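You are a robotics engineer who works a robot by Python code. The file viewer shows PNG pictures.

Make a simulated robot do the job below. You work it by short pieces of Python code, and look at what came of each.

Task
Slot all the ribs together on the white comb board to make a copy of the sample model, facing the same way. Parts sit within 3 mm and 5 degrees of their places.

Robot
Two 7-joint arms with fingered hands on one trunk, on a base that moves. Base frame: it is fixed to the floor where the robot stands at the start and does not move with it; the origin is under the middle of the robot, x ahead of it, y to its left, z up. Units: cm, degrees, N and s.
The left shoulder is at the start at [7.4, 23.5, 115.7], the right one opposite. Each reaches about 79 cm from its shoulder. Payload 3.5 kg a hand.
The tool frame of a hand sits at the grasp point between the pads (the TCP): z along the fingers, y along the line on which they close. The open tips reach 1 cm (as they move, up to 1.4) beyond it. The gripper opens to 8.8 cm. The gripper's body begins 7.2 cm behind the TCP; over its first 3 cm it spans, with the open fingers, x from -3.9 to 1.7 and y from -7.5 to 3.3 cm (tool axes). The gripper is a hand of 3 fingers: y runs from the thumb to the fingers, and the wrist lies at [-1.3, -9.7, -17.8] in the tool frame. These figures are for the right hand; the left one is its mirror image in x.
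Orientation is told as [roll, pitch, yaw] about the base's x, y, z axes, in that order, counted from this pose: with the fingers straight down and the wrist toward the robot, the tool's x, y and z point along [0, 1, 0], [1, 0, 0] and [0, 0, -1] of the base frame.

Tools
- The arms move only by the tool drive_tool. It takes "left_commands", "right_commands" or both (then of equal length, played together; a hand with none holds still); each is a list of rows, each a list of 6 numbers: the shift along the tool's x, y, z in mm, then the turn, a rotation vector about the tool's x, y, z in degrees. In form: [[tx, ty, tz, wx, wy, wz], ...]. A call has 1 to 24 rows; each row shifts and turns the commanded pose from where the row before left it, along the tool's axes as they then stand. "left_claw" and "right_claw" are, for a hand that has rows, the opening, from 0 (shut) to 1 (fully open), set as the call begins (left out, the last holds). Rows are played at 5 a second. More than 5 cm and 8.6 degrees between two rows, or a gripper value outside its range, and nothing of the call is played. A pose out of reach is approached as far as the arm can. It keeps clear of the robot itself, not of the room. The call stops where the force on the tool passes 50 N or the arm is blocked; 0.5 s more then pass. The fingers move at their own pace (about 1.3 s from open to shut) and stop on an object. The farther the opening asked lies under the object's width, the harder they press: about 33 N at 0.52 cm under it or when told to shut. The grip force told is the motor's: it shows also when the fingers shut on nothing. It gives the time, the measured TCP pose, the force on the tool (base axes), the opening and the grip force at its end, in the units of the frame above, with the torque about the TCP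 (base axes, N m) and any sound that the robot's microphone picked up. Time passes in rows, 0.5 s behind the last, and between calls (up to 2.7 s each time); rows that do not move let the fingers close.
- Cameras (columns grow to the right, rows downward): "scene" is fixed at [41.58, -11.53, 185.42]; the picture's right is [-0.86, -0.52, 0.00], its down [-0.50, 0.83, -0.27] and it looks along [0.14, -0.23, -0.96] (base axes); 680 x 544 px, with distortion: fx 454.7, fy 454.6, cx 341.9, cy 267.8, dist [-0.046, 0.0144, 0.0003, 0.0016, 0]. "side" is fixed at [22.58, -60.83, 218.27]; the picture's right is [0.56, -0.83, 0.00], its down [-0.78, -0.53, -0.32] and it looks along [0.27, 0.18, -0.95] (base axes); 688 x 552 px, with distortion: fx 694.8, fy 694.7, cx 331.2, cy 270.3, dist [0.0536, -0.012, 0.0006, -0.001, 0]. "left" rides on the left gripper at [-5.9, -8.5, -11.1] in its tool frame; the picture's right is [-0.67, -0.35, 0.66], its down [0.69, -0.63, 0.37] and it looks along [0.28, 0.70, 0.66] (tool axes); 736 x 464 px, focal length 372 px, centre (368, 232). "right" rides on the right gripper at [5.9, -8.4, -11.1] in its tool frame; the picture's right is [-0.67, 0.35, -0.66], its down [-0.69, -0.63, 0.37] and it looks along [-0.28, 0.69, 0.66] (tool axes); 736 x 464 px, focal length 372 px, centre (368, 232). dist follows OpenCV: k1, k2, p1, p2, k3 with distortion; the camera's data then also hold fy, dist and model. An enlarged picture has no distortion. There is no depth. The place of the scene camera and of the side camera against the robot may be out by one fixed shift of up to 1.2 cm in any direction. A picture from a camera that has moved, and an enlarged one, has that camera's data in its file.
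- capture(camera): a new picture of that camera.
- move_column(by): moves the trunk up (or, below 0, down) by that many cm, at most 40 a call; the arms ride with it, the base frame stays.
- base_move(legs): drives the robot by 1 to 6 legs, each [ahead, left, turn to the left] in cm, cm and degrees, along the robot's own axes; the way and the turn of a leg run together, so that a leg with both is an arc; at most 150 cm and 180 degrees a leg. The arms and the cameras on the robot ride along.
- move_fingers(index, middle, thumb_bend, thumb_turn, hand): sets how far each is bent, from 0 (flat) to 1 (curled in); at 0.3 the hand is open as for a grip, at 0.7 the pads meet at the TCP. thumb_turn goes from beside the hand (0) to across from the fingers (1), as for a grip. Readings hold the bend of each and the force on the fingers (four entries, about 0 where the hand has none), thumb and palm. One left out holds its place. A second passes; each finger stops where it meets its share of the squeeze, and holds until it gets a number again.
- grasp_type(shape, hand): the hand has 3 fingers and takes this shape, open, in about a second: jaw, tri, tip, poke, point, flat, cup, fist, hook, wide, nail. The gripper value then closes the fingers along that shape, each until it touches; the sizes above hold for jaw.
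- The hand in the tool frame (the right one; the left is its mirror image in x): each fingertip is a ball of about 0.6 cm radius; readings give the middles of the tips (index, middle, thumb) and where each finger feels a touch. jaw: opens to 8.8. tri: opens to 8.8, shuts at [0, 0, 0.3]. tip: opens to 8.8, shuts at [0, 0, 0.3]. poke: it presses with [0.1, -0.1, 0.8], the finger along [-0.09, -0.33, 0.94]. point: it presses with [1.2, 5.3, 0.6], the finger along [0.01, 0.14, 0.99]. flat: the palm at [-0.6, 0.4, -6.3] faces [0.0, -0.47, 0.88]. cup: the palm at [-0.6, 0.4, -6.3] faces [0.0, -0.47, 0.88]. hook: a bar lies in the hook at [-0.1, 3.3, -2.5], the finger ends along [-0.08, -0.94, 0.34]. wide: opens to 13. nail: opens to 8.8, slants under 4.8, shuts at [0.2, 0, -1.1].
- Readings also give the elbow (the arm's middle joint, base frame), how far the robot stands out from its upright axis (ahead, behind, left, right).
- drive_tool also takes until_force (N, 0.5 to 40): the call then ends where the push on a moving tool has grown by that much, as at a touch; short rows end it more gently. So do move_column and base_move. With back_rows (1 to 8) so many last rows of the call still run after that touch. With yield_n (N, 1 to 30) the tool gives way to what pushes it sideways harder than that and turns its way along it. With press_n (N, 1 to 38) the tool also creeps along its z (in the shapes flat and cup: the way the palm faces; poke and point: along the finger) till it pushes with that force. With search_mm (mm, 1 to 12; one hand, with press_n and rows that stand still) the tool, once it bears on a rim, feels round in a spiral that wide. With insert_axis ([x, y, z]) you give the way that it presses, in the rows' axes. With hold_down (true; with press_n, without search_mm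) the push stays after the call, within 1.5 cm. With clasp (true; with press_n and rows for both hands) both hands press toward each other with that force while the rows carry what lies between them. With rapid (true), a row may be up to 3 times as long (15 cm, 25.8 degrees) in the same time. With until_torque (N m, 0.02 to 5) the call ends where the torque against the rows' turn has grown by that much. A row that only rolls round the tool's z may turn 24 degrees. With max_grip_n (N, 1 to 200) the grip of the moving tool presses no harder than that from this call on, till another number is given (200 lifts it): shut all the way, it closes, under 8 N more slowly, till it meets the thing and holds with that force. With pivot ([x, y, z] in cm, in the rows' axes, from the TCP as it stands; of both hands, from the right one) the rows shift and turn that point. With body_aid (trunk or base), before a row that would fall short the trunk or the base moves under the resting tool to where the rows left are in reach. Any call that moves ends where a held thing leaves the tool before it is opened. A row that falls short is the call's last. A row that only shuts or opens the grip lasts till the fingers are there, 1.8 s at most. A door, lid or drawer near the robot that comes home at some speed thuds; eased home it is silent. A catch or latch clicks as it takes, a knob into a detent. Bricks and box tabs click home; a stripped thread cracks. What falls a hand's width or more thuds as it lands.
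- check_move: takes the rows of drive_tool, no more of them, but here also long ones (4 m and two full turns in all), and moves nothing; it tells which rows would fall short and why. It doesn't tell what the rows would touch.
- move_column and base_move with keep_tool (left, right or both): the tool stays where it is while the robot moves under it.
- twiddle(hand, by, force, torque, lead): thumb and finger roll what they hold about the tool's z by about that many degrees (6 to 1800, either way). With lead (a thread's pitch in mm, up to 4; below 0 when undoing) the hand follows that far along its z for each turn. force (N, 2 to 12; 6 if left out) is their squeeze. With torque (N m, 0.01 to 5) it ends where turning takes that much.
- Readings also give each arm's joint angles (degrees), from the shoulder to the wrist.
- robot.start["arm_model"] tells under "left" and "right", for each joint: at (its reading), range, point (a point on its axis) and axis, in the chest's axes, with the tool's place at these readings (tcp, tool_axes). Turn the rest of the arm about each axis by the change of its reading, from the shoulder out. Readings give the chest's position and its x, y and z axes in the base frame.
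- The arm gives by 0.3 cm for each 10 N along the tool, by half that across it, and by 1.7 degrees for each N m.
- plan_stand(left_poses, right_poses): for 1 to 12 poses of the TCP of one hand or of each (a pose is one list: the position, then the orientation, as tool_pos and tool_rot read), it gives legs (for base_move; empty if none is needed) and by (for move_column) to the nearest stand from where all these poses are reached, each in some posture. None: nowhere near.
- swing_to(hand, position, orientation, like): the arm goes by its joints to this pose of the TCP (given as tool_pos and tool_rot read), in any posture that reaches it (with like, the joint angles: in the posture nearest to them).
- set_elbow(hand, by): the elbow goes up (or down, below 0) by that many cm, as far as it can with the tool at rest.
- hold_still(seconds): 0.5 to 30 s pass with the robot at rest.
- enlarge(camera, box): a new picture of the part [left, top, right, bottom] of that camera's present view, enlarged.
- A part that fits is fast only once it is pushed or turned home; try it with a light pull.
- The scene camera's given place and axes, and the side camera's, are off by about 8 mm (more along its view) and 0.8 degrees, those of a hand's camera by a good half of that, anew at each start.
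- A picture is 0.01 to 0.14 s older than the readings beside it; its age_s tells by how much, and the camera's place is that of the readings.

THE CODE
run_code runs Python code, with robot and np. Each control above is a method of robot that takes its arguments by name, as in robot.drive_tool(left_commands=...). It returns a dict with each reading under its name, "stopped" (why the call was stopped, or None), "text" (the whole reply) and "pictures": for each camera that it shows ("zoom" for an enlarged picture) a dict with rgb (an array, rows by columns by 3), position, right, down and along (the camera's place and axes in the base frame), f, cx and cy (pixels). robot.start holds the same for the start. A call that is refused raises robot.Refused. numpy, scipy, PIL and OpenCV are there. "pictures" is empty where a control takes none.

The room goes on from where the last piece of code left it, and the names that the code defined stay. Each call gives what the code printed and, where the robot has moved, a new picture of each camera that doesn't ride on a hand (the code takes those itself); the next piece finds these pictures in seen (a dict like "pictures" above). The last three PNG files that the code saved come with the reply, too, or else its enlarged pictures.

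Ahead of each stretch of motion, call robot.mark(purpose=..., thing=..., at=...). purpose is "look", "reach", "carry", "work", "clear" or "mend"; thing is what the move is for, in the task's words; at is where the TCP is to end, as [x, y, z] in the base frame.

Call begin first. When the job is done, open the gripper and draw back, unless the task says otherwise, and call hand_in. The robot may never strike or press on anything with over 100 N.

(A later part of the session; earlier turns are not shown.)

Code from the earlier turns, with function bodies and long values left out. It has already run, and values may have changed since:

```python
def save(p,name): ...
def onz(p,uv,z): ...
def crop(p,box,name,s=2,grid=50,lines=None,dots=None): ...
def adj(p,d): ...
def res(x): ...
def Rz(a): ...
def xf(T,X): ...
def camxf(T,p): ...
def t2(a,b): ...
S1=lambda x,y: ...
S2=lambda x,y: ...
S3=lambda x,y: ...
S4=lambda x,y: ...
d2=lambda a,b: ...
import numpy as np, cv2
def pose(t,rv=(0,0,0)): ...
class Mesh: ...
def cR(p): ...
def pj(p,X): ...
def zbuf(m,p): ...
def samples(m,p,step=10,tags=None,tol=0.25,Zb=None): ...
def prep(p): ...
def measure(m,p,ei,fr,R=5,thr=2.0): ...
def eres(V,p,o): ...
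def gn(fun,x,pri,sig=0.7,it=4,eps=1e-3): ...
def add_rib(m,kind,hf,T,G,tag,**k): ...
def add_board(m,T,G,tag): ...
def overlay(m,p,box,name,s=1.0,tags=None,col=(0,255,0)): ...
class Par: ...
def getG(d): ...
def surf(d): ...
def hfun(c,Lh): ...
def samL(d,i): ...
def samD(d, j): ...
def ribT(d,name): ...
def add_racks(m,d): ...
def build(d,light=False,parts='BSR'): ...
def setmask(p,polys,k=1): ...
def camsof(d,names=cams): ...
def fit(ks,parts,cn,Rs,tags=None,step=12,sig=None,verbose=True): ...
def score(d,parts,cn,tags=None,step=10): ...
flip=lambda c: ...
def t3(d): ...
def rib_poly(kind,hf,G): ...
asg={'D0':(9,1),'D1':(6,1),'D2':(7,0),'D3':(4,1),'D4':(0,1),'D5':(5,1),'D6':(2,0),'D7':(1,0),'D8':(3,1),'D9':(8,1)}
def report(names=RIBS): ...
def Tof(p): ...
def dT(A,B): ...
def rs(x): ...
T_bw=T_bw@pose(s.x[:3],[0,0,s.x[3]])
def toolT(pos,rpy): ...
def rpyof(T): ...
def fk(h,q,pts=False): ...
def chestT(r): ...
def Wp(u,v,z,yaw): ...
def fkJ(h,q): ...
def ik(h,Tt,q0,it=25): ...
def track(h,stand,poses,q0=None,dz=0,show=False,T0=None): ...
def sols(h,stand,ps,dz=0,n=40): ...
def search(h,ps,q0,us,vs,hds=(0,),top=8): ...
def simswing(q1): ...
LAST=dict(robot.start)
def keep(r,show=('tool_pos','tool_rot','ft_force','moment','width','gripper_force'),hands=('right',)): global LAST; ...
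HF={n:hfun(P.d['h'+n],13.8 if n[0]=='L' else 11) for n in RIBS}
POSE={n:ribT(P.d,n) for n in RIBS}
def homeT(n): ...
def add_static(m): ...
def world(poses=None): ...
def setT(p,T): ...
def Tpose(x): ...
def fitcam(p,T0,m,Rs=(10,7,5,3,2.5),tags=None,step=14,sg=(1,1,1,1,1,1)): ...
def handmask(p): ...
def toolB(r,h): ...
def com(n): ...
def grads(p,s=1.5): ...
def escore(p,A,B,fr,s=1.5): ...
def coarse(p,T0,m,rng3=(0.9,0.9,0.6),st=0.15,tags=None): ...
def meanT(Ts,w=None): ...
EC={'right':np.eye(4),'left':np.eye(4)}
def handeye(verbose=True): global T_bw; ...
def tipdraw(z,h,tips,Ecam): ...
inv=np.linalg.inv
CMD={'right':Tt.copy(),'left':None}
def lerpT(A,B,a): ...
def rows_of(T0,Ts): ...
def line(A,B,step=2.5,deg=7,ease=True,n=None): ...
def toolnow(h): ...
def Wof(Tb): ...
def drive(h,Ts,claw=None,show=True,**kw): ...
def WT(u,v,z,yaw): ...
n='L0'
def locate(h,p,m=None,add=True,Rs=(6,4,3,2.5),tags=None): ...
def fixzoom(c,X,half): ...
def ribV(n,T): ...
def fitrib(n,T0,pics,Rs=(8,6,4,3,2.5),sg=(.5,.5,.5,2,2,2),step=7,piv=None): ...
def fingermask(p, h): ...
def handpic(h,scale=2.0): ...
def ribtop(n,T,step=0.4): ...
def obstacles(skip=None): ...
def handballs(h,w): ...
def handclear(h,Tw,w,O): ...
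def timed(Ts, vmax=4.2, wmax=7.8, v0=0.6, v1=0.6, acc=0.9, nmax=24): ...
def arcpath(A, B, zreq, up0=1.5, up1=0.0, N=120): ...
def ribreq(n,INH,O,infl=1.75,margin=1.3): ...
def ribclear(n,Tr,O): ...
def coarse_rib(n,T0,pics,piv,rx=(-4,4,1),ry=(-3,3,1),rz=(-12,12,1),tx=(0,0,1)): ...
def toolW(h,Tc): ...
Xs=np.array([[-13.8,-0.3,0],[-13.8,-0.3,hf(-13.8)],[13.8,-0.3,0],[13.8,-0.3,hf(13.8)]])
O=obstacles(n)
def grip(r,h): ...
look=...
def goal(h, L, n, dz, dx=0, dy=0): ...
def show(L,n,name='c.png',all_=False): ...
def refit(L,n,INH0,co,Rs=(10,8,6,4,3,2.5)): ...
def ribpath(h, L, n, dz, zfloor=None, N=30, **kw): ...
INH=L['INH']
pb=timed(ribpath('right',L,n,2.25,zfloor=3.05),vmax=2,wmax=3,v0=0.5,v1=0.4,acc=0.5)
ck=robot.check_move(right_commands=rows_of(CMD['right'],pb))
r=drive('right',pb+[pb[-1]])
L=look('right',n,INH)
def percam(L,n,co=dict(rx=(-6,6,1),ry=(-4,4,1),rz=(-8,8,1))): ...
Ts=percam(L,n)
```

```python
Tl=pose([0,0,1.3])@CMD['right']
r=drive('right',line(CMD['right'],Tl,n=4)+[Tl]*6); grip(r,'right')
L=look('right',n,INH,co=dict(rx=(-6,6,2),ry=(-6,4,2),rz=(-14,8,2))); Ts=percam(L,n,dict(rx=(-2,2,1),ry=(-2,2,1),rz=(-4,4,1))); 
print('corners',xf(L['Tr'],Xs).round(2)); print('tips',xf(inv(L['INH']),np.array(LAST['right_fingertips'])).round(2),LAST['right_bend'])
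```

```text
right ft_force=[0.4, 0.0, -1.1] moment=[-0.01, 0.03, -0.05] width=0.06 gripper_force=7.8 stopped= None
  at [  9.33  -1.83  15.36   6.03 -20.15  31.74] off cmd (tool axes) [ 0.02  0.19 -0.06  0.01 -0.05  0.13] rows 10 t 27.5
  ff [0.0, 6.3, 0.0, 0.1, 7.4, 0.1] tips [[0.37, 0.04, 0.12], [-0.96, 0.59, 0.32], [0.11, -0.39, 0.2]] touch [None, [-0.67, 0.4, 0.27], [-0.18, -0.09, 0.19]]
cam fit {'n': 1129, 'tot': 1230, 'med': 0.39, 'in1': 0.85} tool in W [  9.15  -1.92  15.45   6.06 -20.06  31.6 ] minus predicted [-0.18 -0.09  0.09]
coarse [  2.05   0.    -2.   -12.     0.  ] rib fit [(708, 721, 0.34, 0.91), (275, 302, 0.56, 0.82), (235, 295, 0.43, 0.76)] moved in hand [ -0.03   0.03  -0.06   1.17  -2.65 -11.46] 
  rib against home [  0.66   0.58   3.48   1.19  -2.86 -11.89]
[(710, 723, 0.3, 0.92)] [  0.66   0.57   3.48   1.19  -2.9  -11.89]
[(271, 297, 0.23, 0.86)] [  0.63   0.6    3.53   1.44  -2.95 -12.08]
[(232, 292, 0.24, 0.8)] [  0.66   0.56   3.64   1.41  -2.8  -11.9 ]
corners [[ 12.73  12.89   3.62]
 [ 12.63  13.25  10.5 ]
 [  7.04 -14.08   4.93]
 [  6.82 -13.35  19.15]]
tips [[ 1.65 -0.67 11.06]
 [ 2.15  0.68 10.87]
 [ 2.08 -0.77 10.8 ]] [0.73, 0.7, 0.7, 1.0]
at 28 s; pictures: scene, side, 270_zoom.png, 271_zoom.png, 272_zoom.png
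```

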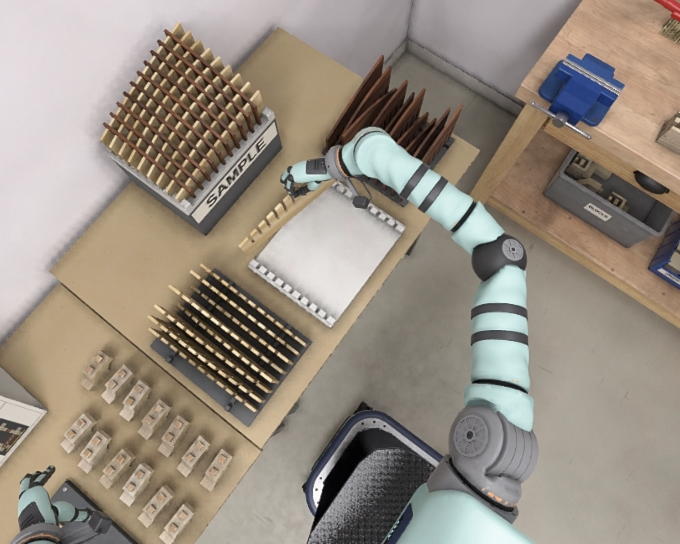

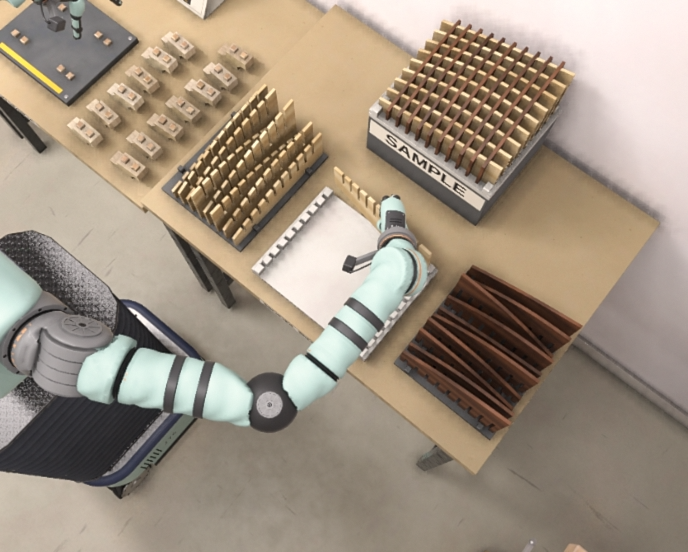

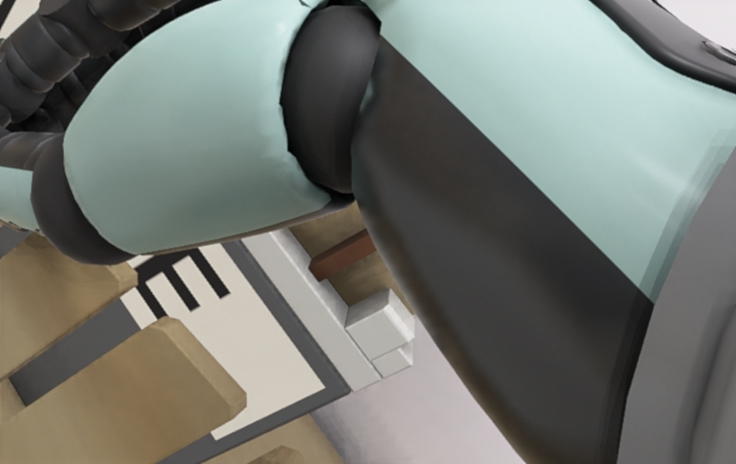

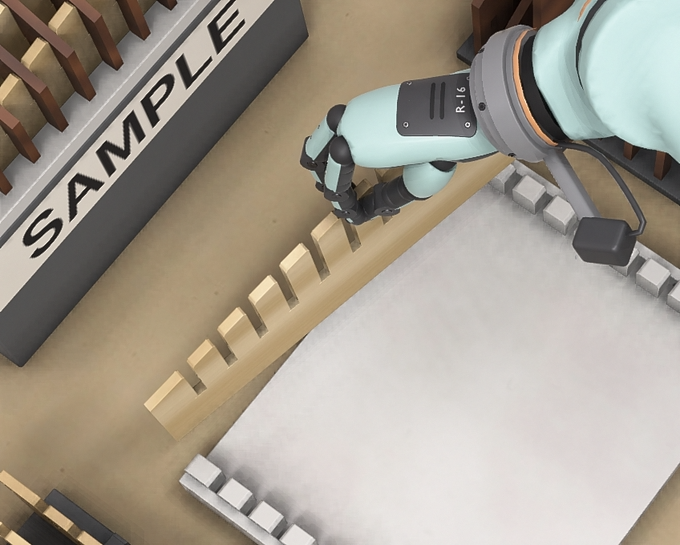

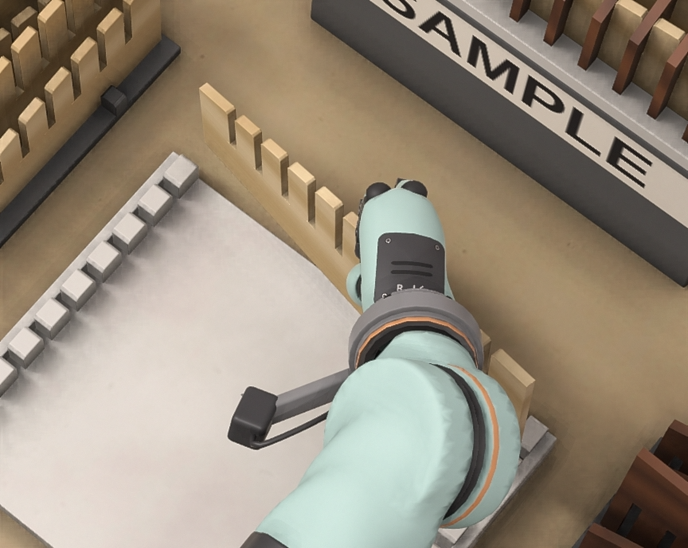

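```python
INH=L['INH']; pb=timed(ribpath('right',L,n,3.0),vmax=1.5,wmax=2.2,v0=0.35,v1=0.3,acc=0.35); print(len(pb),Wof(pb[-1]))
ck=robot.check_move(right_commands=rows_of(CMD['right'],pb)); print(ck['text'][:30])
r=drive('right',pb+[pb[-1]]*2); grip(r,'right')
L=look('right',n,INH,co=dict(rx=(-6,6,2),ry=(-6,4,2),rz=(-12,8,2))); Ts=percam(L,n,dict(rx=(-2,2,1),ry=(-2,2,1),rz=(-4,4,1))); 
print('corners',xf(L['Tr'],Xs).round(2)); print('tips',xf(inv(L['INH']),np.array(LAST['right_fingertips'])).round(2),LAST['right_bend']); show(L,n)
```

```text
10 [  9.19  -1.96  14.69   9.23 -20.95  42.64]
every row is in reach
right fi
right ft_force=[-0.3, 0.4, -1.0] moment=[0.01, 0.0, -0.01] width=0.06 gripper_force=8.0 stopped= None
  at [  9.08  -1.91  14.64   9.46 -20.66  42.67] off cmd (tool axes) [ 0.11 -0.06  0.04  0.29  0.24  0.02] rows 12 t 30.0
  ff [0.0, 6.3, 0.0, 0.0, 7.5, 0.0] tips [[0.37, 0.04, 0.12], [-0.96, 0.59, 0.32], [0.11, -0.39, 0.2]] touch [None, [-0.64, 0.42, 0.17], [-0.23, -0.2, 0.17]]
cam fit {'n': 1244, 'tot': 1307, 'med': 0.35, 'in1': 0.85} tool in W [  9.11  -1.99  14.77   9.49 -20.55  42.66] minus predicted [ 0.04 -0.09  0.13]
coarse [ 2.46  0.   -2.   -2.    0.  ] rib fit [(687, 704, 0.31, 0.88), (257, 285, 0.57, 0.66), (232, 267, 0.47, 0.81)] moved in hand [ 0.01 -0.   -0.03  1.03 -2.23 -1.24] 
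  rib against home [ 0.46  0.12  2.78  0.69 -2.25 -0.86]
[(690, 708, 0.3, 0.87)] [ 0.46  0.12  2.78  0.67 -2.23 -0.89]
[(264, 285, 0.17, 0.8)] [ 0.47  0.06  2.8   0.45 -2.49 -0.63]
[(234, 269, 0.17, 0.84)] [ 0.48  0.08  2.81  0.59 -2.47 -0.83]
corners [[  9.63  13.33   3.03]
 [  9.55  13.6    9.92]
 [  9.21 -14.24   4.11]
 [  9.04 -13.69  18.34]]
tips [[ 1.66 -0.67 11.1 ]
 [ 2.12  0.69 10.87]
 [ 2.07 -0.77 10.82]] [0.73, 0.7, 0.7, 1.0]
at 30 s; pictures: scene, side, c.png
```

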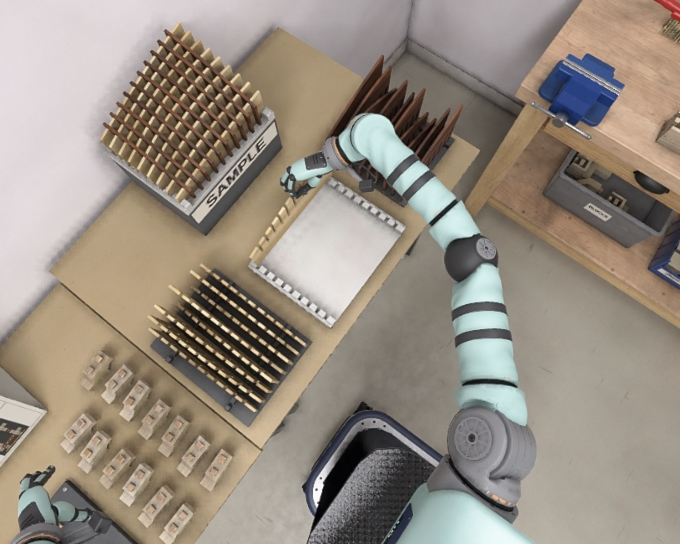

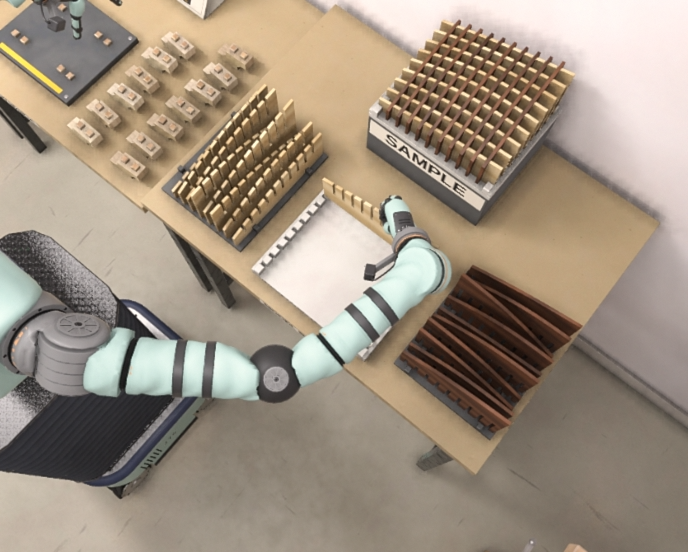

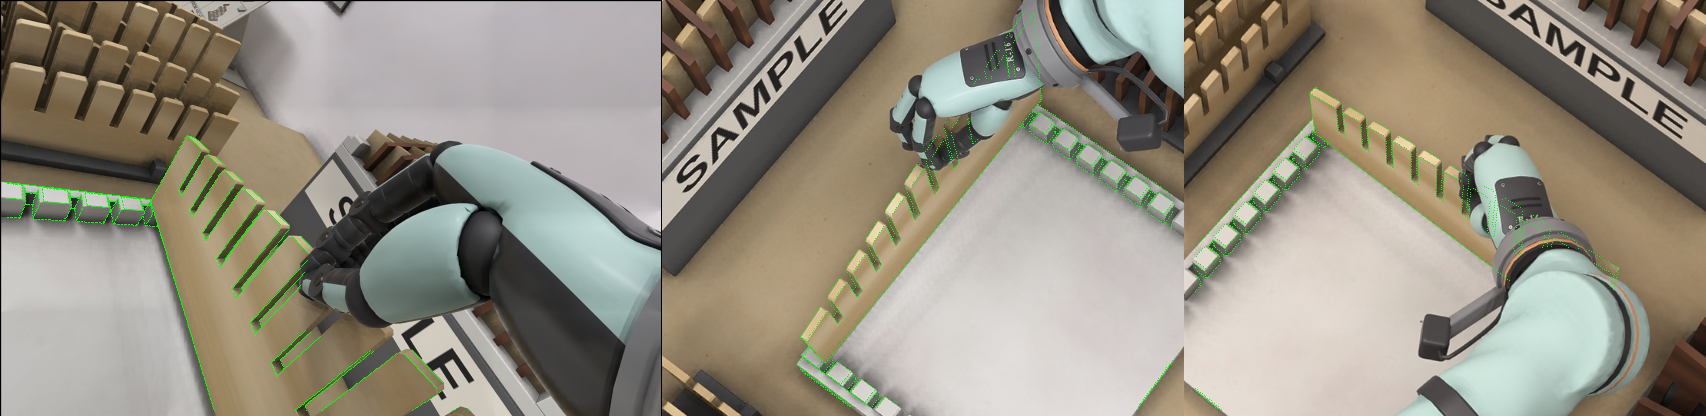

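```python
def moveto_rib(h,L,Rt): return T_bw@Rt@inv(L['Tr'])@inv(T_bw)@CMD[h]
def tilted(n,pitch,z,x=0.0,y=0.0):
    Lh=13.8 if n[0]=='L' else 11; e=-Lh if pitch<0 else Lh
    return homeT(n)@pose([e+x,y,z],[0,pitch,0])@pose([-e,0,0])
INH=L['INH']; Tg=moveto_rib('right',L,tilted(n,-2.35,1.98,0.03))
r=drive('right',line(CMD['right'],Tg,n=4)+[Tg]); grip(r,'right')
L=look('right',n,INH,co=dict(rx=(-2,2,1),ry=(-2,2,1),rz=(-3,3,1)))
def ends(L,n):
    Lh=13.8 if n[0]=='L' else 11; e=xf(inv(homeT(n))@L['Tr'],[[-Lh,0,0],[Lh,0,0]])-[[-Lh,0,0],[Lh,0,0]]; print('  ends against home (along, across, up):',e.round(2).tolist()); return e
ends(L,n); show(L,n)
```

```text
right ft_force=[0.1, 0.2, 0.2] moment=[-0.04, 0.0, 0.01] width=0.06 gripper_force=7.7 stopped= None
  at [  9.23  -1.51  14.54   9.66 -20.03  43.05] off cmd (tool axes) [ 0.01  0.02 -0.07  0.28 -0.1   0.32] rows 5 t 31.3
  ff [0.1, 6.3, 0.0, 0.0, 7.5, 0.0] tips [[0.37, 0.04, 0.12], [-0.96, 0.59, 0.32], [0.11, -0.39, 0.2]] touch [None, [-0.7, 0.42, 0.19], [-0.2, -0.27, 0.22]]
cam fit {'n': 1293, 'tot': 1350, 'med': 0.35, 'in1': 0.84} tool in W [  9.15  -1.51  14.63   9.74 -19.97  43.07] minus predicted [-0.08  0.    0.09]
coarse [2.74 0.   0.   0.   0.  ] rib fit [(678, 698, 0.29, 0.88), (260, 287, 0.26, 0.83), (228, 263, 1.12, 0.42)] moved in hand [ 0.    0.01 -0.    0.05 -0.3  -0.29] 
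  rib against home [ 0.07  0.05  2.62  0.17 -2.78 -0.63]
  ends against home (along, across, up): [[0.09, 0.21, 1.95], [0.06, -0.1, 3.28]]
at 31 s; pictures: scene, side, c.png
```

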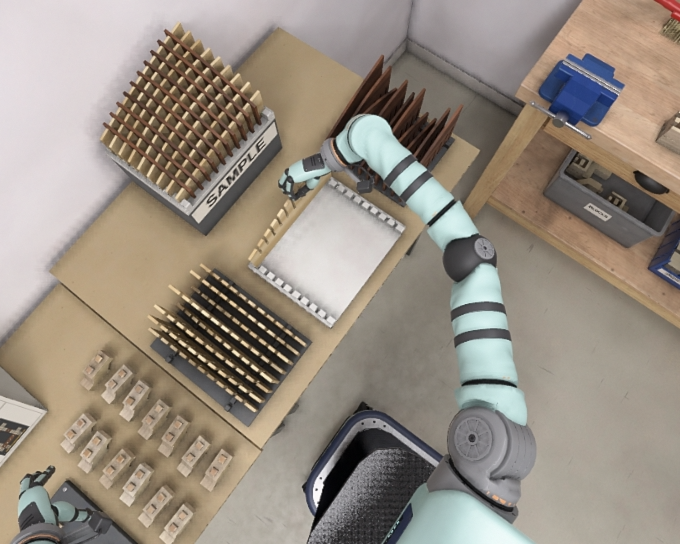

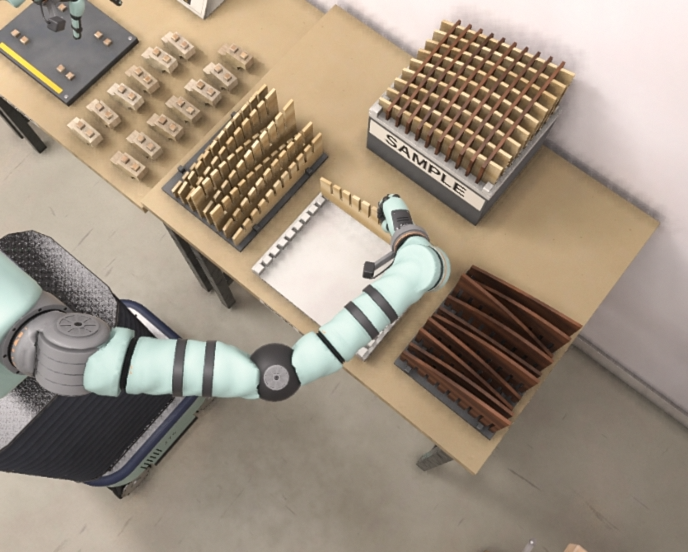

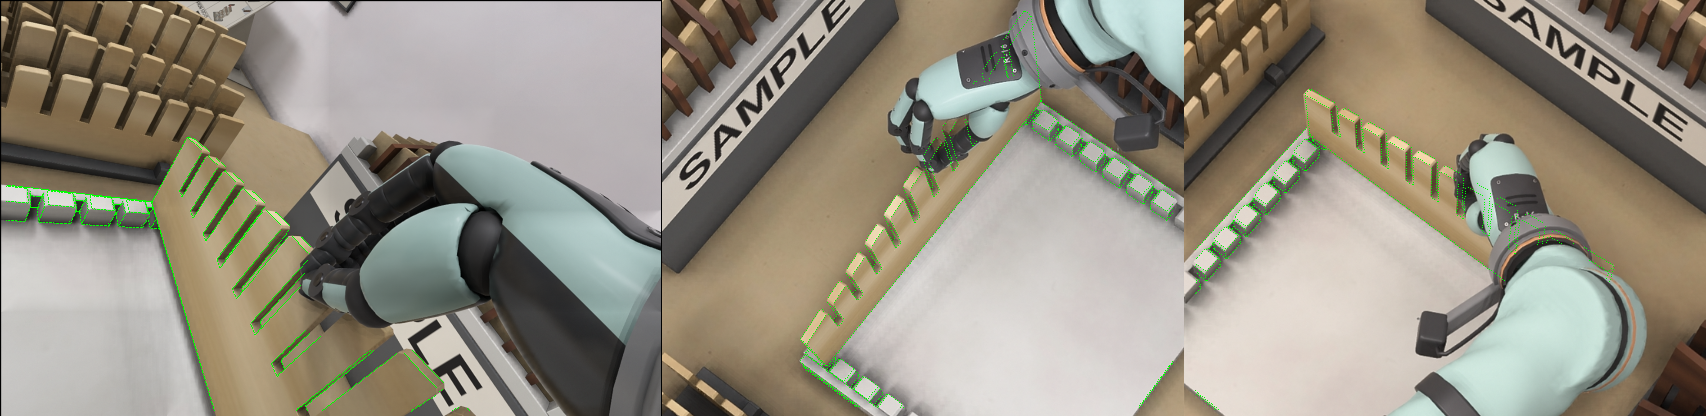

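```python
INH=L['INH']; T1=moveto_rib('right',L,tilted(n,-2.7,1.87,0.05)); T2=moveto_rib('right',L,tilted(n,-2.7,0.75,0.05))
robot.mark(purpose='carry',thing='tallest light rib into the far slot',at=list(T2[:3,3].round(1)))
r=drive('right',[lerpT(CMD['right'],T1,0.5),T1]+line(T1,T2,n=5,ease=False),until_force=3); grip(r,'right')
L=look('right',n,INH,co=dict(rx=(-2,2,1),ry=(-2,3,1),rz=(-3,3,1))); ends(L,n); show(L,n)
```

```text
right ft_force=[-0.5, 0.5, -1.8] moment=[0.02, 0.03, 0.03] width=0.06 gripper_force=8.2 stopped= None
  at [  9.17  -1.48  13.43   9.93 -19.95  43.99] off cmd (tool axes) [ 0.08  0.02 -0.17  0.33  0.11 -0.03] rows 7 t 33.0
  ff [0.0, 6.4, 0.0, 0.0, 7.3, 0.0] tips [[0.37, 0.04, 0.12], [-0.96, 0.59, 0.32], [0.11, -0.39, 0.2]] touch [None, [-0.64, 0.42, 0.24], [-0.2, -0.27, 0.17]]
cam fit {'n': 1193, 'tot': 1250, 'med': 0.34, 'in1': 0.86} tool in W [  9.17  -1.44  13.46   9.85 -19.88  44.06] minus predicted [0.   0.03 0.04]
coarse [2.77 0.   0.   0.   0.  ] rib fit [(673, 692, 0.29, 0.87), (248, 275, 0.49, 0.81), (225, 258, 0.37, 0.78)] moved in hand [-0.    0.01 -0.01  0.16 -0.    0.07] 
  rib against home [-0.    0.05  1.44  0.21 -2.77  0.47]
  ends against home (along, across, up): [[0.01, -0.06, 0.78], [-0.02, 0.16, 2.11]]
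at 33 s; pictures: scene, side, c.png
```

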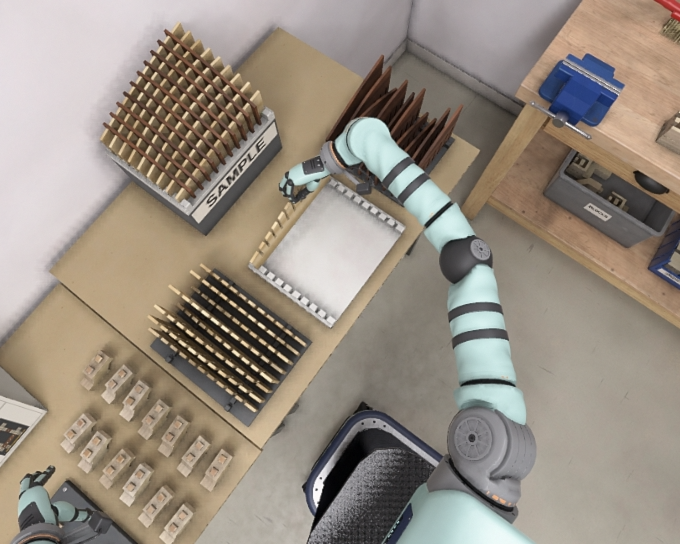

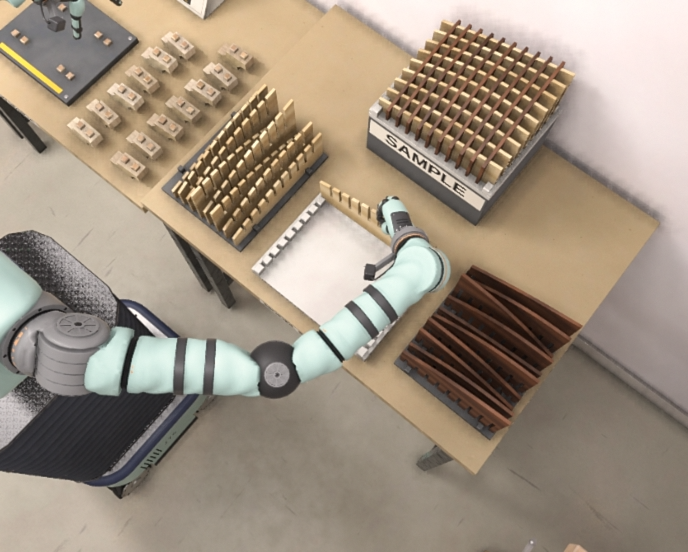

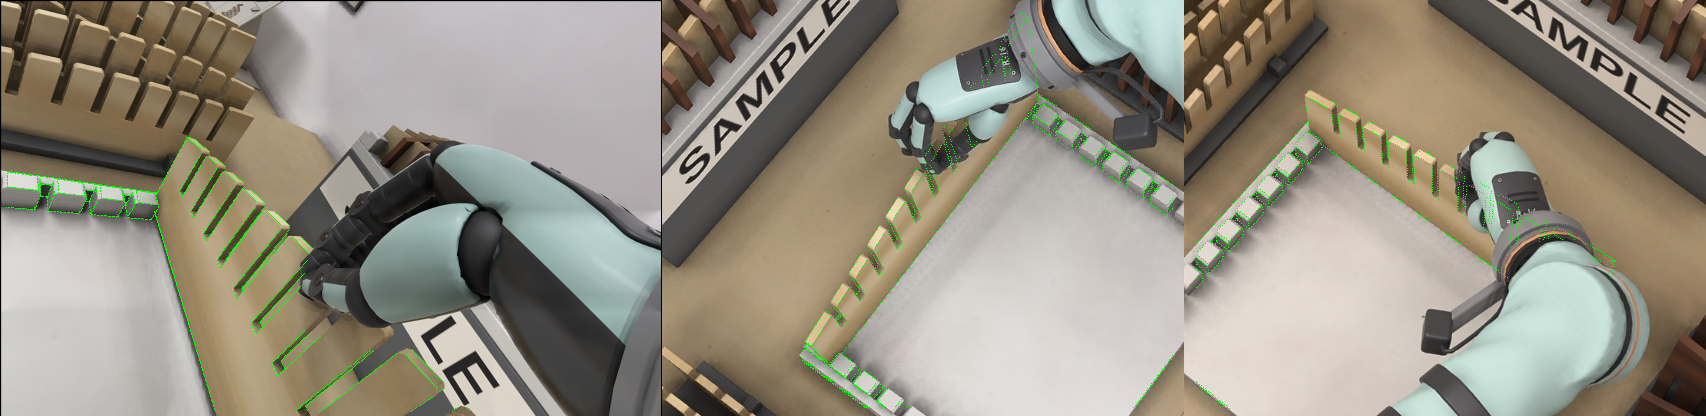

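```python
INH=L['INH']
Ts=[moveto_rib('right',L,tilted(n,p_,z_,0.02)) for p_,z_ in ((-2.75,0.7),(-2.75,0.55),(-2.75,0.3),(-2.6,0.08),(-2.0,0.02),(-1.4,0),(-0.8,0),(-0.3,0),(0,0))]
Ts[0]=lerpT(CMD['right'],Ts[0],0.7)
r=drive('right',Ts,until_force=4); grip(r,'right')
L=look('right',n,L['INH'],co=dict(rx=(-2,2,1),ry=(-3,3,1),rz=(-2,2,1))); ends(L,n); show(L,n)
print('tips',xf(inv(L['INH']),np.array(LAST['right_fingertips'])).round(2),LAST['right_bend'])
```

```text
right ft_force=[0.6, 0.0, 0.4] moment=[-0.03, -0.04, 0.01] width=0.04 gripper_force=7.7 stopped= None
  at [  9.18  -2.04  11.76  11.95 -21.92  42.84] off cmd (tool axes) [ 0.02 -0.01 -0.04  0.15 -0.13 -0.2 ] rows 9 t 35.1
  ff [0.1, 6.7, 0.1, 0.1, 7.4, 0.0] tips [[0.37, 0.04, 0.12], [-0.96, 0.59, 0.32], [0.11, -0.39, 0.2]] touch [None, [-0.75, 0.4, 0.17], [-0.2, -0.05, 0.18]]
cam fit {'n': 1187, 'tot': 1233, 'med': 0.37, 'in1': 0.85} tool in W [  9.07  -2.02  11.97  11.95 -21.82  42.85] minus predicted [-0.11  0.02  0.21]
coarse [2.8 0.  0.  0.  0. ] rib fit [(682, 694, 0.35, 0.86), (248, 271, 0.48, 0.83), (228, 258, 0.42, 0.82)] moved in hand [-0.    0.02  0.   -0.21  0.1   0.1 ] 
  rib against home [ 0.01 -0.04  0.04  0.06  0.09  0.09]
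  ends against home (along, across, up): [[0.01, -0.07, 0.06], [0.01, -0.02, 0.02]]
tips [[ 1.67 -0.7  11.11]
 [ 2.13  0.66 10.88]
 [ 2.08 -0.8  10.83]] [0.73, 0.7, 0.7, 1.0]
at 35 s; pictures: scene, side, c.png
```

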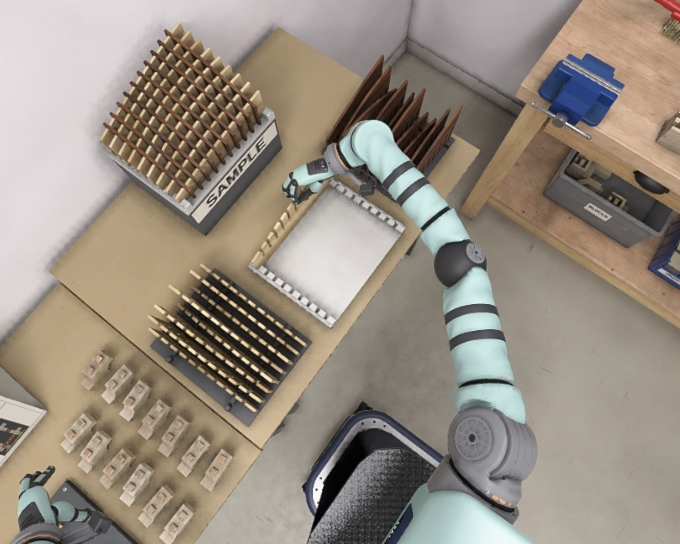

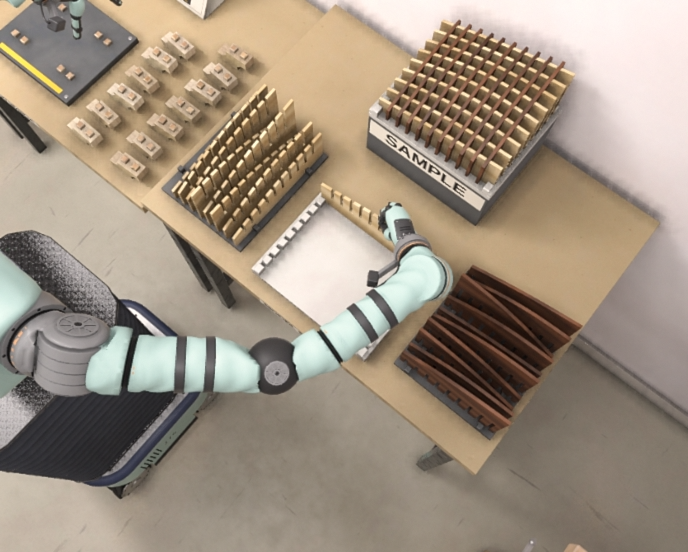

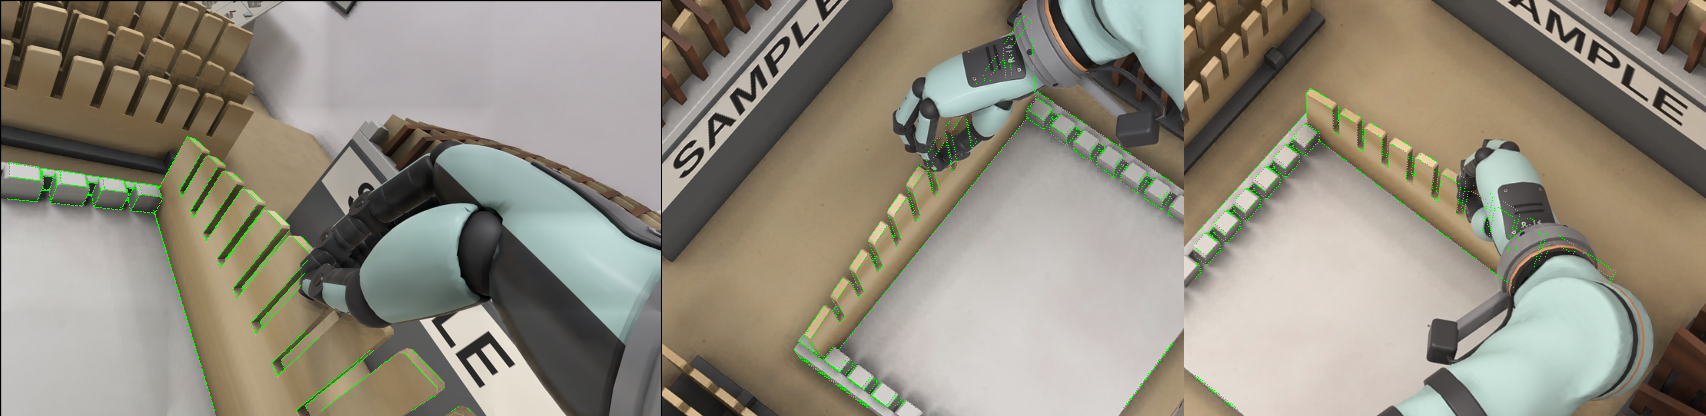

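```python
Tl=pose([0,0,2.0])@CMD['right']
robot.mark(purpose='clear',thing='tallest light rib',at=list(Tl[:3,3].round(1)))
r=keep(robot.move_fingers(hand='right',middle=0.62,thumb_bend=0.62)); grip(r,'right'); print(r['right_bend'])
r=drive('right',line(CMD['right'],Tl,n=4),until_force=3); grip(r,'right')
L=look('right',n,inv(inv(T_bw)@CMD['right'])@homeT(n),co=dict(rx=(-3,3,1),ry=(0,0,1),rz=(0,0,1))); ends(L,n); show(L,n); POSE[n]=L['Tr']
```

```text
right tool_pos=[69.72, -39.81, 96.43] tool_rot=[11.9, -21.9, 37.3] ft_force=[0.5, -0.2, -0.1] moment=[0.02, 0.0, 0.02] width=0.05 gripper_force=0.1 stopped= None
  ff [0.0, 0.1, 0.0, 0.0, 0.0, 0.0] tips [[0.37, 0.04, 0.12], [-0.96, 1.54, 0.31], [-0.2, -1.43, 0.13]] touch None
[0.73, 0.62, 0.63, 1.0]
right ft_force=[0.1, 0.6, 0.2] moment=[-0.01, -0.02, 0.04] width=0.13 gripper_force=0.1 stopped= None
  at [  9.13  -2.02  13.74  12.03 -21.9   42.77] off cmd (tool axes) [ 0.07 -0.04 -0.02  0.16 -0.08 -0.13] rows 4 t 37.6
  ff [0.1, 0.0, 0.0, 0.1, 0.0, 0.0] tips [[0.37, 0.04, 0.12], [-0.96, 1.54, 0.31], [-0.28, -1.41, 0.18]] touch None
cam fit {'n': 1278, 'tot': 1339, 'med': 0.34, 'in1': 0.87} tool in W [  9.11  -2.08  13.81  11.98 -21.83  42.78] minus predicted [-0.02 -0.06  0.07]
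coarse [2.72 0.   0.   0.   0.  ] rib fit [(655, 661, 0.35, 0.9), (252, 270, 0.42, 0.84), (223, 250, 0.35, 0.83)] moved in hand [-0.03  0.11 -0.06 -0.14  0.34 -0.01] 
  rib against home [-0.   -0.02  0.03 -0.16  0.09  0.1 ]
  ends against home (along, across, up): [[-0.0, -0.05, 0.05], [-0.0, -0.0, 0.0]]
at 38 s; pictures: scene, side, c.png
```

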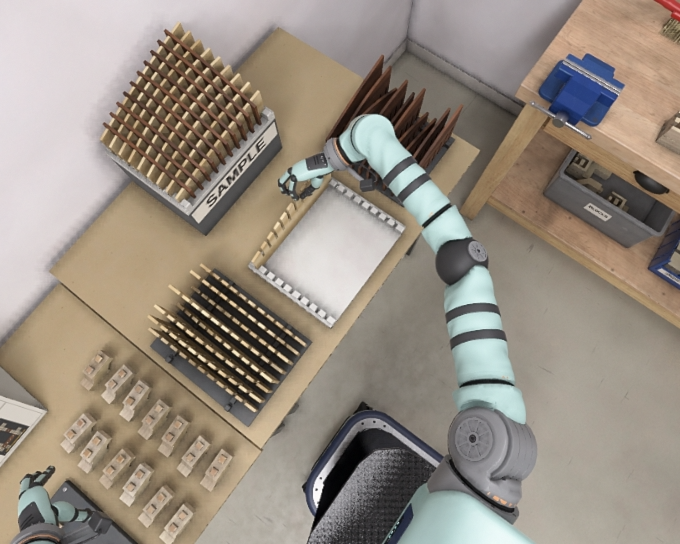

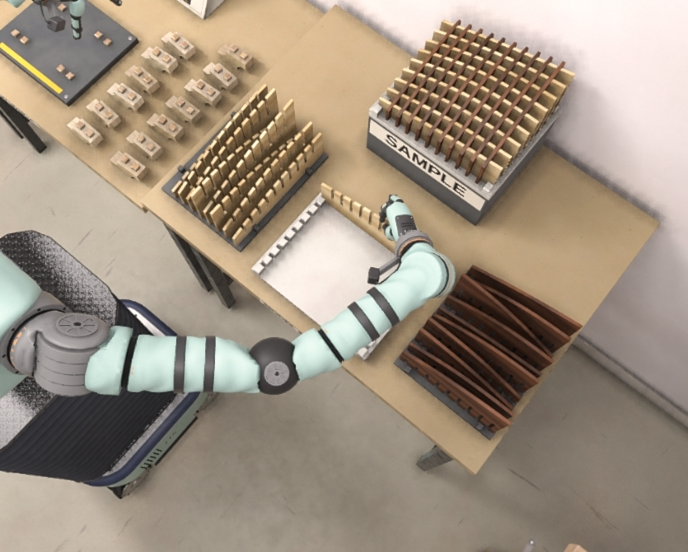

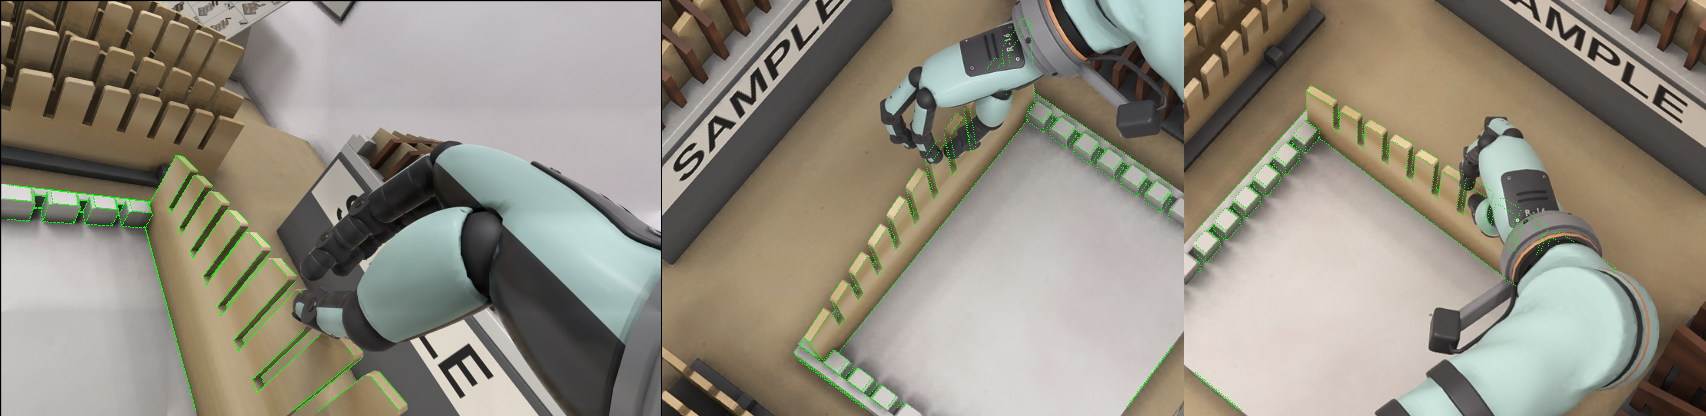

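```python
handeye(False); print(T_bw[:3,3].round(2),dT(np.eye(4),EC['right']).round(2))
def handreq(h,w,O,margin=1.3):
    B=handballs(h,w)
    def f(T):
        C=xf(T,B[:,:3]); d=np.linalg.norm(C[:,None,:2]-O[None,:,:2],axis=2); rr=B[:,3:4]+margin+0.3
        need=np.where(d<rr,O[None,:,2]+np.sqrt(np.maximum(rr**2-d**2,0))-0.3-(C[:,2:3]-T[2,3]),-9); return max(need.max(),3)
    return f
def checked(h,pb):
    for i in range(0,len(pb),24):
        pass
    ck=robot.check_move(**{h+'_commands':rows_of(CMD[h],pb)})
    if not ck['text'].startswith('every'): print(ck['text']); return False
    return True
def gripT(n,h,xg,depth=0.8,tip=(0,0,0.3),yaw=None):
    # tool pose in the bench frame that puts the pinch at xg along the rib, depth under its top
    X=xf(POSE[n],[xg,0,HF[n](xg)-depth]); k,fl=asg[n]
    if yaw is None: yaw=(90 if fl else -90) if n[0]=='L' else 0
    T=toolT([0,0,0],[0,0,yaw]); T[:3,3]=X-T[:3,:3]@np.array(tip,float); return T
n='L5'; O=obstacles()
Tg=gripT(n,'right',2.05); Th=pose([0,0,2.6])@Tg
robot.mark(purpose='reach',thing='second tallest light rib',at=list((T_bw@Tg)[:3,3].round(1)))
r=keep(robot.grasp_type(shape='tip',hand='right')); grip(r,'right'); print(r['right_bend'])
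A=inv(T_bw)@CMD['right']; path=timed(arcpath(A,Th,handreq('right',5,O,1.6),up0=0.5),vmax=4.5)
print(len(path),[round(float(handclear('right',T,3,O)),1) for T in path])
pb=[T_bw@T for T in path]
if checked('right',pb): r=drive('right',pb,claw=0.15); grip(r,'right'); print(r['right_bend'],r['right_joint angles'])
p=handpic('right'); Tc=locate('right',p); 
z=robot.enlarge(camera='right',box=[280,170,520,400])['pictures']['zoom']; z1=fixzoom('scene',Th[:3,3],30)
save(np.hstack([(255*(z['rgb']/255.)**0.65).astype(np.uint8),z1['rgb'][:464]]),'c.png')
```

```text
[ 60.76 -36.87  84.71] [ 0.17 -0.36 -0.01 -0.45  0.03 -0.18]
right tool_pos=[69.69, -39.86, 98.33] tool_rot=[12.0, -21.9, 37.2] ft_force=[-0.2, 0.0, 0.2] moment=[0.02, -0.03, 0.01] width=8.08 gripper_force=0.1 stopped= None
  ff [0.0, 0.0, 0.0, 0.0, 0.0, 0.0] tips [[0.0, 4.77, 0.34], [-0.83, -0.4, -3.6], [-0.01, -4.82, 0.25]] touch None
[0.32, 0.9, 0.32, 0.97]
12 [1.0, 1.3, 1.8, 2.5, 3.6, 4.9, 5.1, 3.6, 2.2, 1.3, 1.5, 1.8]
right ft_force=[0.1, 0.9, 0.1] moment=[-0.04, -0.01, 0.02] width=1.3 gripper_force=0.0 stopped= None
  at [ 5.99 28.25 14.02  0.04 -0.03 89.74] off cmd (tool axes) [ 0.05  0.15 -0.04 -0.03  0.04  0.26] rows 12 t 42.2
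  ff [0.1, 0.1, 0.0, 0.0, 0.0, 0.0] tips [[0.11, 1.2, 0.35], [-0.85, -0.3, -4.03], [0.01, -1.34, 0.29]] touch None
[0.63, 0.93, 0.64, 1.0] [73.7, 43.6, -40.8, 72.2, 129.8, -100.1, -20.4]
cam fit {'n': 1770, 'tot': 1789, 'med': 0.36, 'in1': 0.85} tool in W [ 6.1  28.16 14.    0.07  0.09 89.68] minus predicted [ 0.11 -0.09 -0.02]
at 42 s; pictures: scene, side, c.png
```

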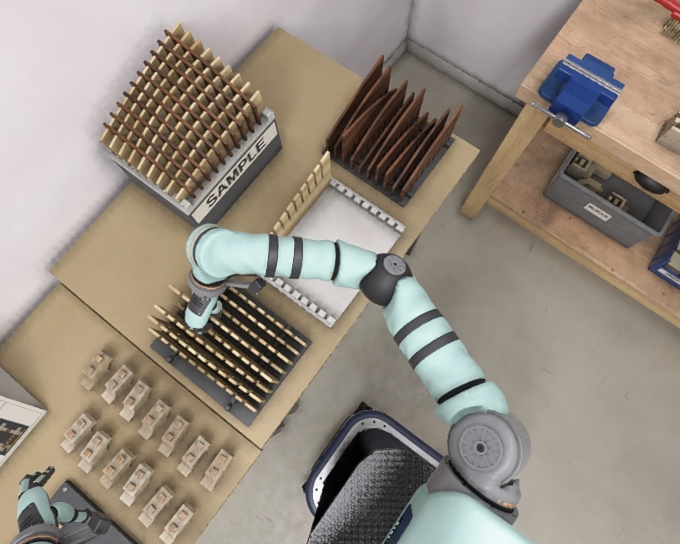

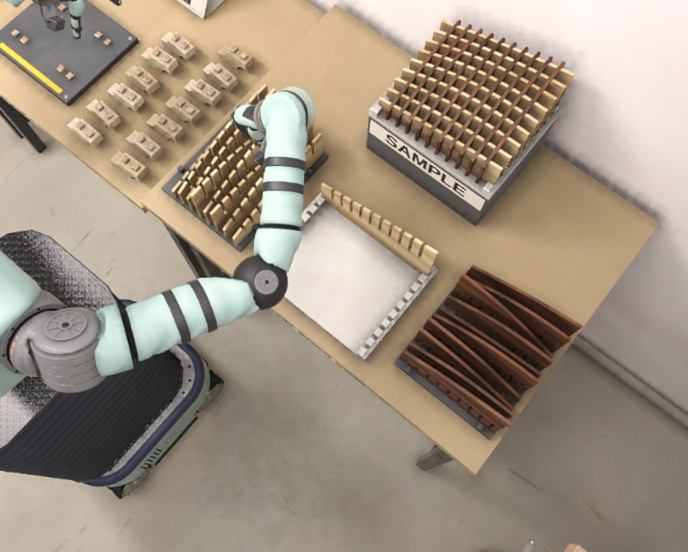

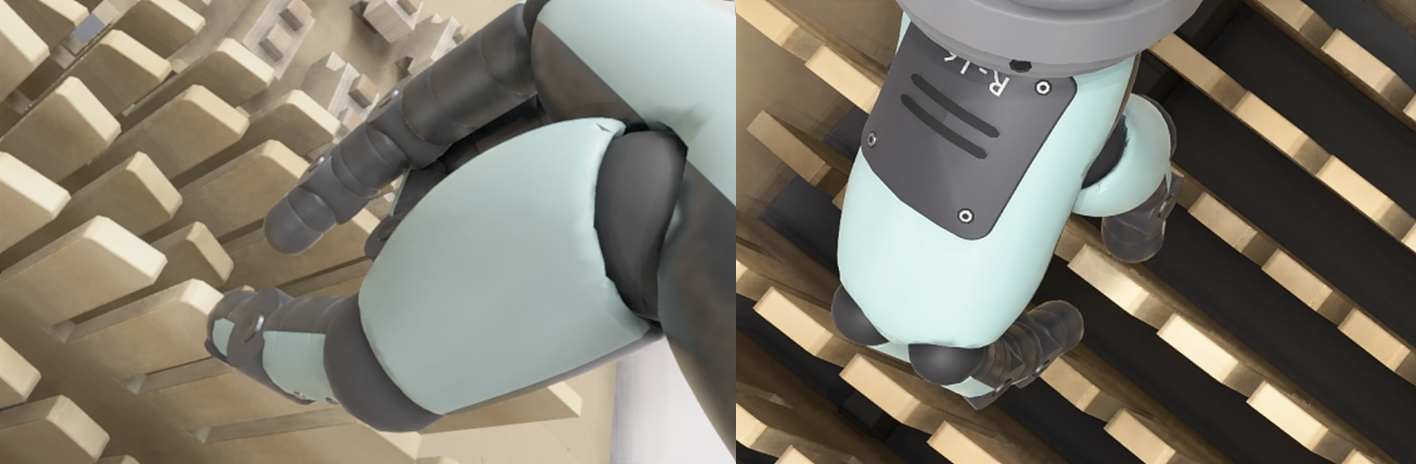

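```python
def corrected(h,Tw,Tgoal): return T_bw@Tgoal@inv(Tw)@inv(T_bw)@CMD[h]
Tw=toolW('right',Tc); Tgc=corrected('right',Tw,Tg)
r=drive('right',[lerpT(CMD['right'],Tgc,a) for a in (0.25,0.6,0.88,1)],until_force=4)
if r['stopped'] is None:
    r=drive('right',[Tgc]*2,claw=0,max_grip_n=8); grip(r,'right'); print(r['right_bend'])
    L=look('right',n,inv(Tg)@POSE[n],co=dict(rx=(-3,3,1),ry=(0,0,1),rz=(0,0,1))); print('against rack pose',dT(POSE[n],L['Tr']).round(2),'tips',xf(inv(L['INH']),np.array(LAST['right_fingertips'])).round(2),HF[n](2.05)); show(L,n)
```

```text
right ft_force=[-0.5, 0.6, -0.4] moment=[0.0, 0.02, -0.01] width=1.3 gripper_force=0.1 stopped= None
  at [ 5.95 28.02 11.25 -0.01  0.07 90.24] off cmd (tool axes) [ 0.03 -0.01  0.11  0.17  0.06  0.08] rows 4 t 43.8
right ft_force=[0.3, -0.3, -0.1] moment=[0.01, -0.01, 0.01] width=0.2 gripper_force=7.9 stopped= None
  at [ 5.96 28.03 11.2  -0.    0.08 90.21] off cmd (tool axes) [ 0.02 -0.01  0.17  0.17  0.07  0.1 ] rows 2 t 45.3
  ff [7.1, 0.0, 0.1, 0.1, 7.0, 0.0] tips [[0.21, 0.57, 0.41], [-0.73, -0.27, -4.53], [-0.03, -0.77, 0.15]] touch [[0.2, 0.27, 0.37], None, [0.04, -0.34, 0.21]]
[0.69, 0.97, 0.68, 1.0]
cam fit {'n': 1369, 'tot': 1383, 'med': 0.33, 'in1': 0.87} tool in W [ 6.03 28.04 11.3   0.12  0.13 90.16] minus predicted [0.07 0.01 0.1 ]
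coarse [2.17 1.   0.   0.   0.  ] rib fit [(678, 686, 0.29, 0.89), (243, 265, 0.17, 0.77), (170, 240, 0.26, 0.89)] moved in hand [-0.05  0.02  0.11  0.3  -0.14  0.  ] 
  rib against home [-28.09  -3.27  -0.3    0.17   0.14  90.19]
against rack pose [-0.06 -0.02  0.03  0.16 -0.02  0.17] tips [[ 1.89  0.55 10.39]
 [ 2.84 -0.26 15.33]
 [ 2.13 -0.79 10.65]] 11.412886116380758
at 45 s; pictures: scene, side, c.png
```

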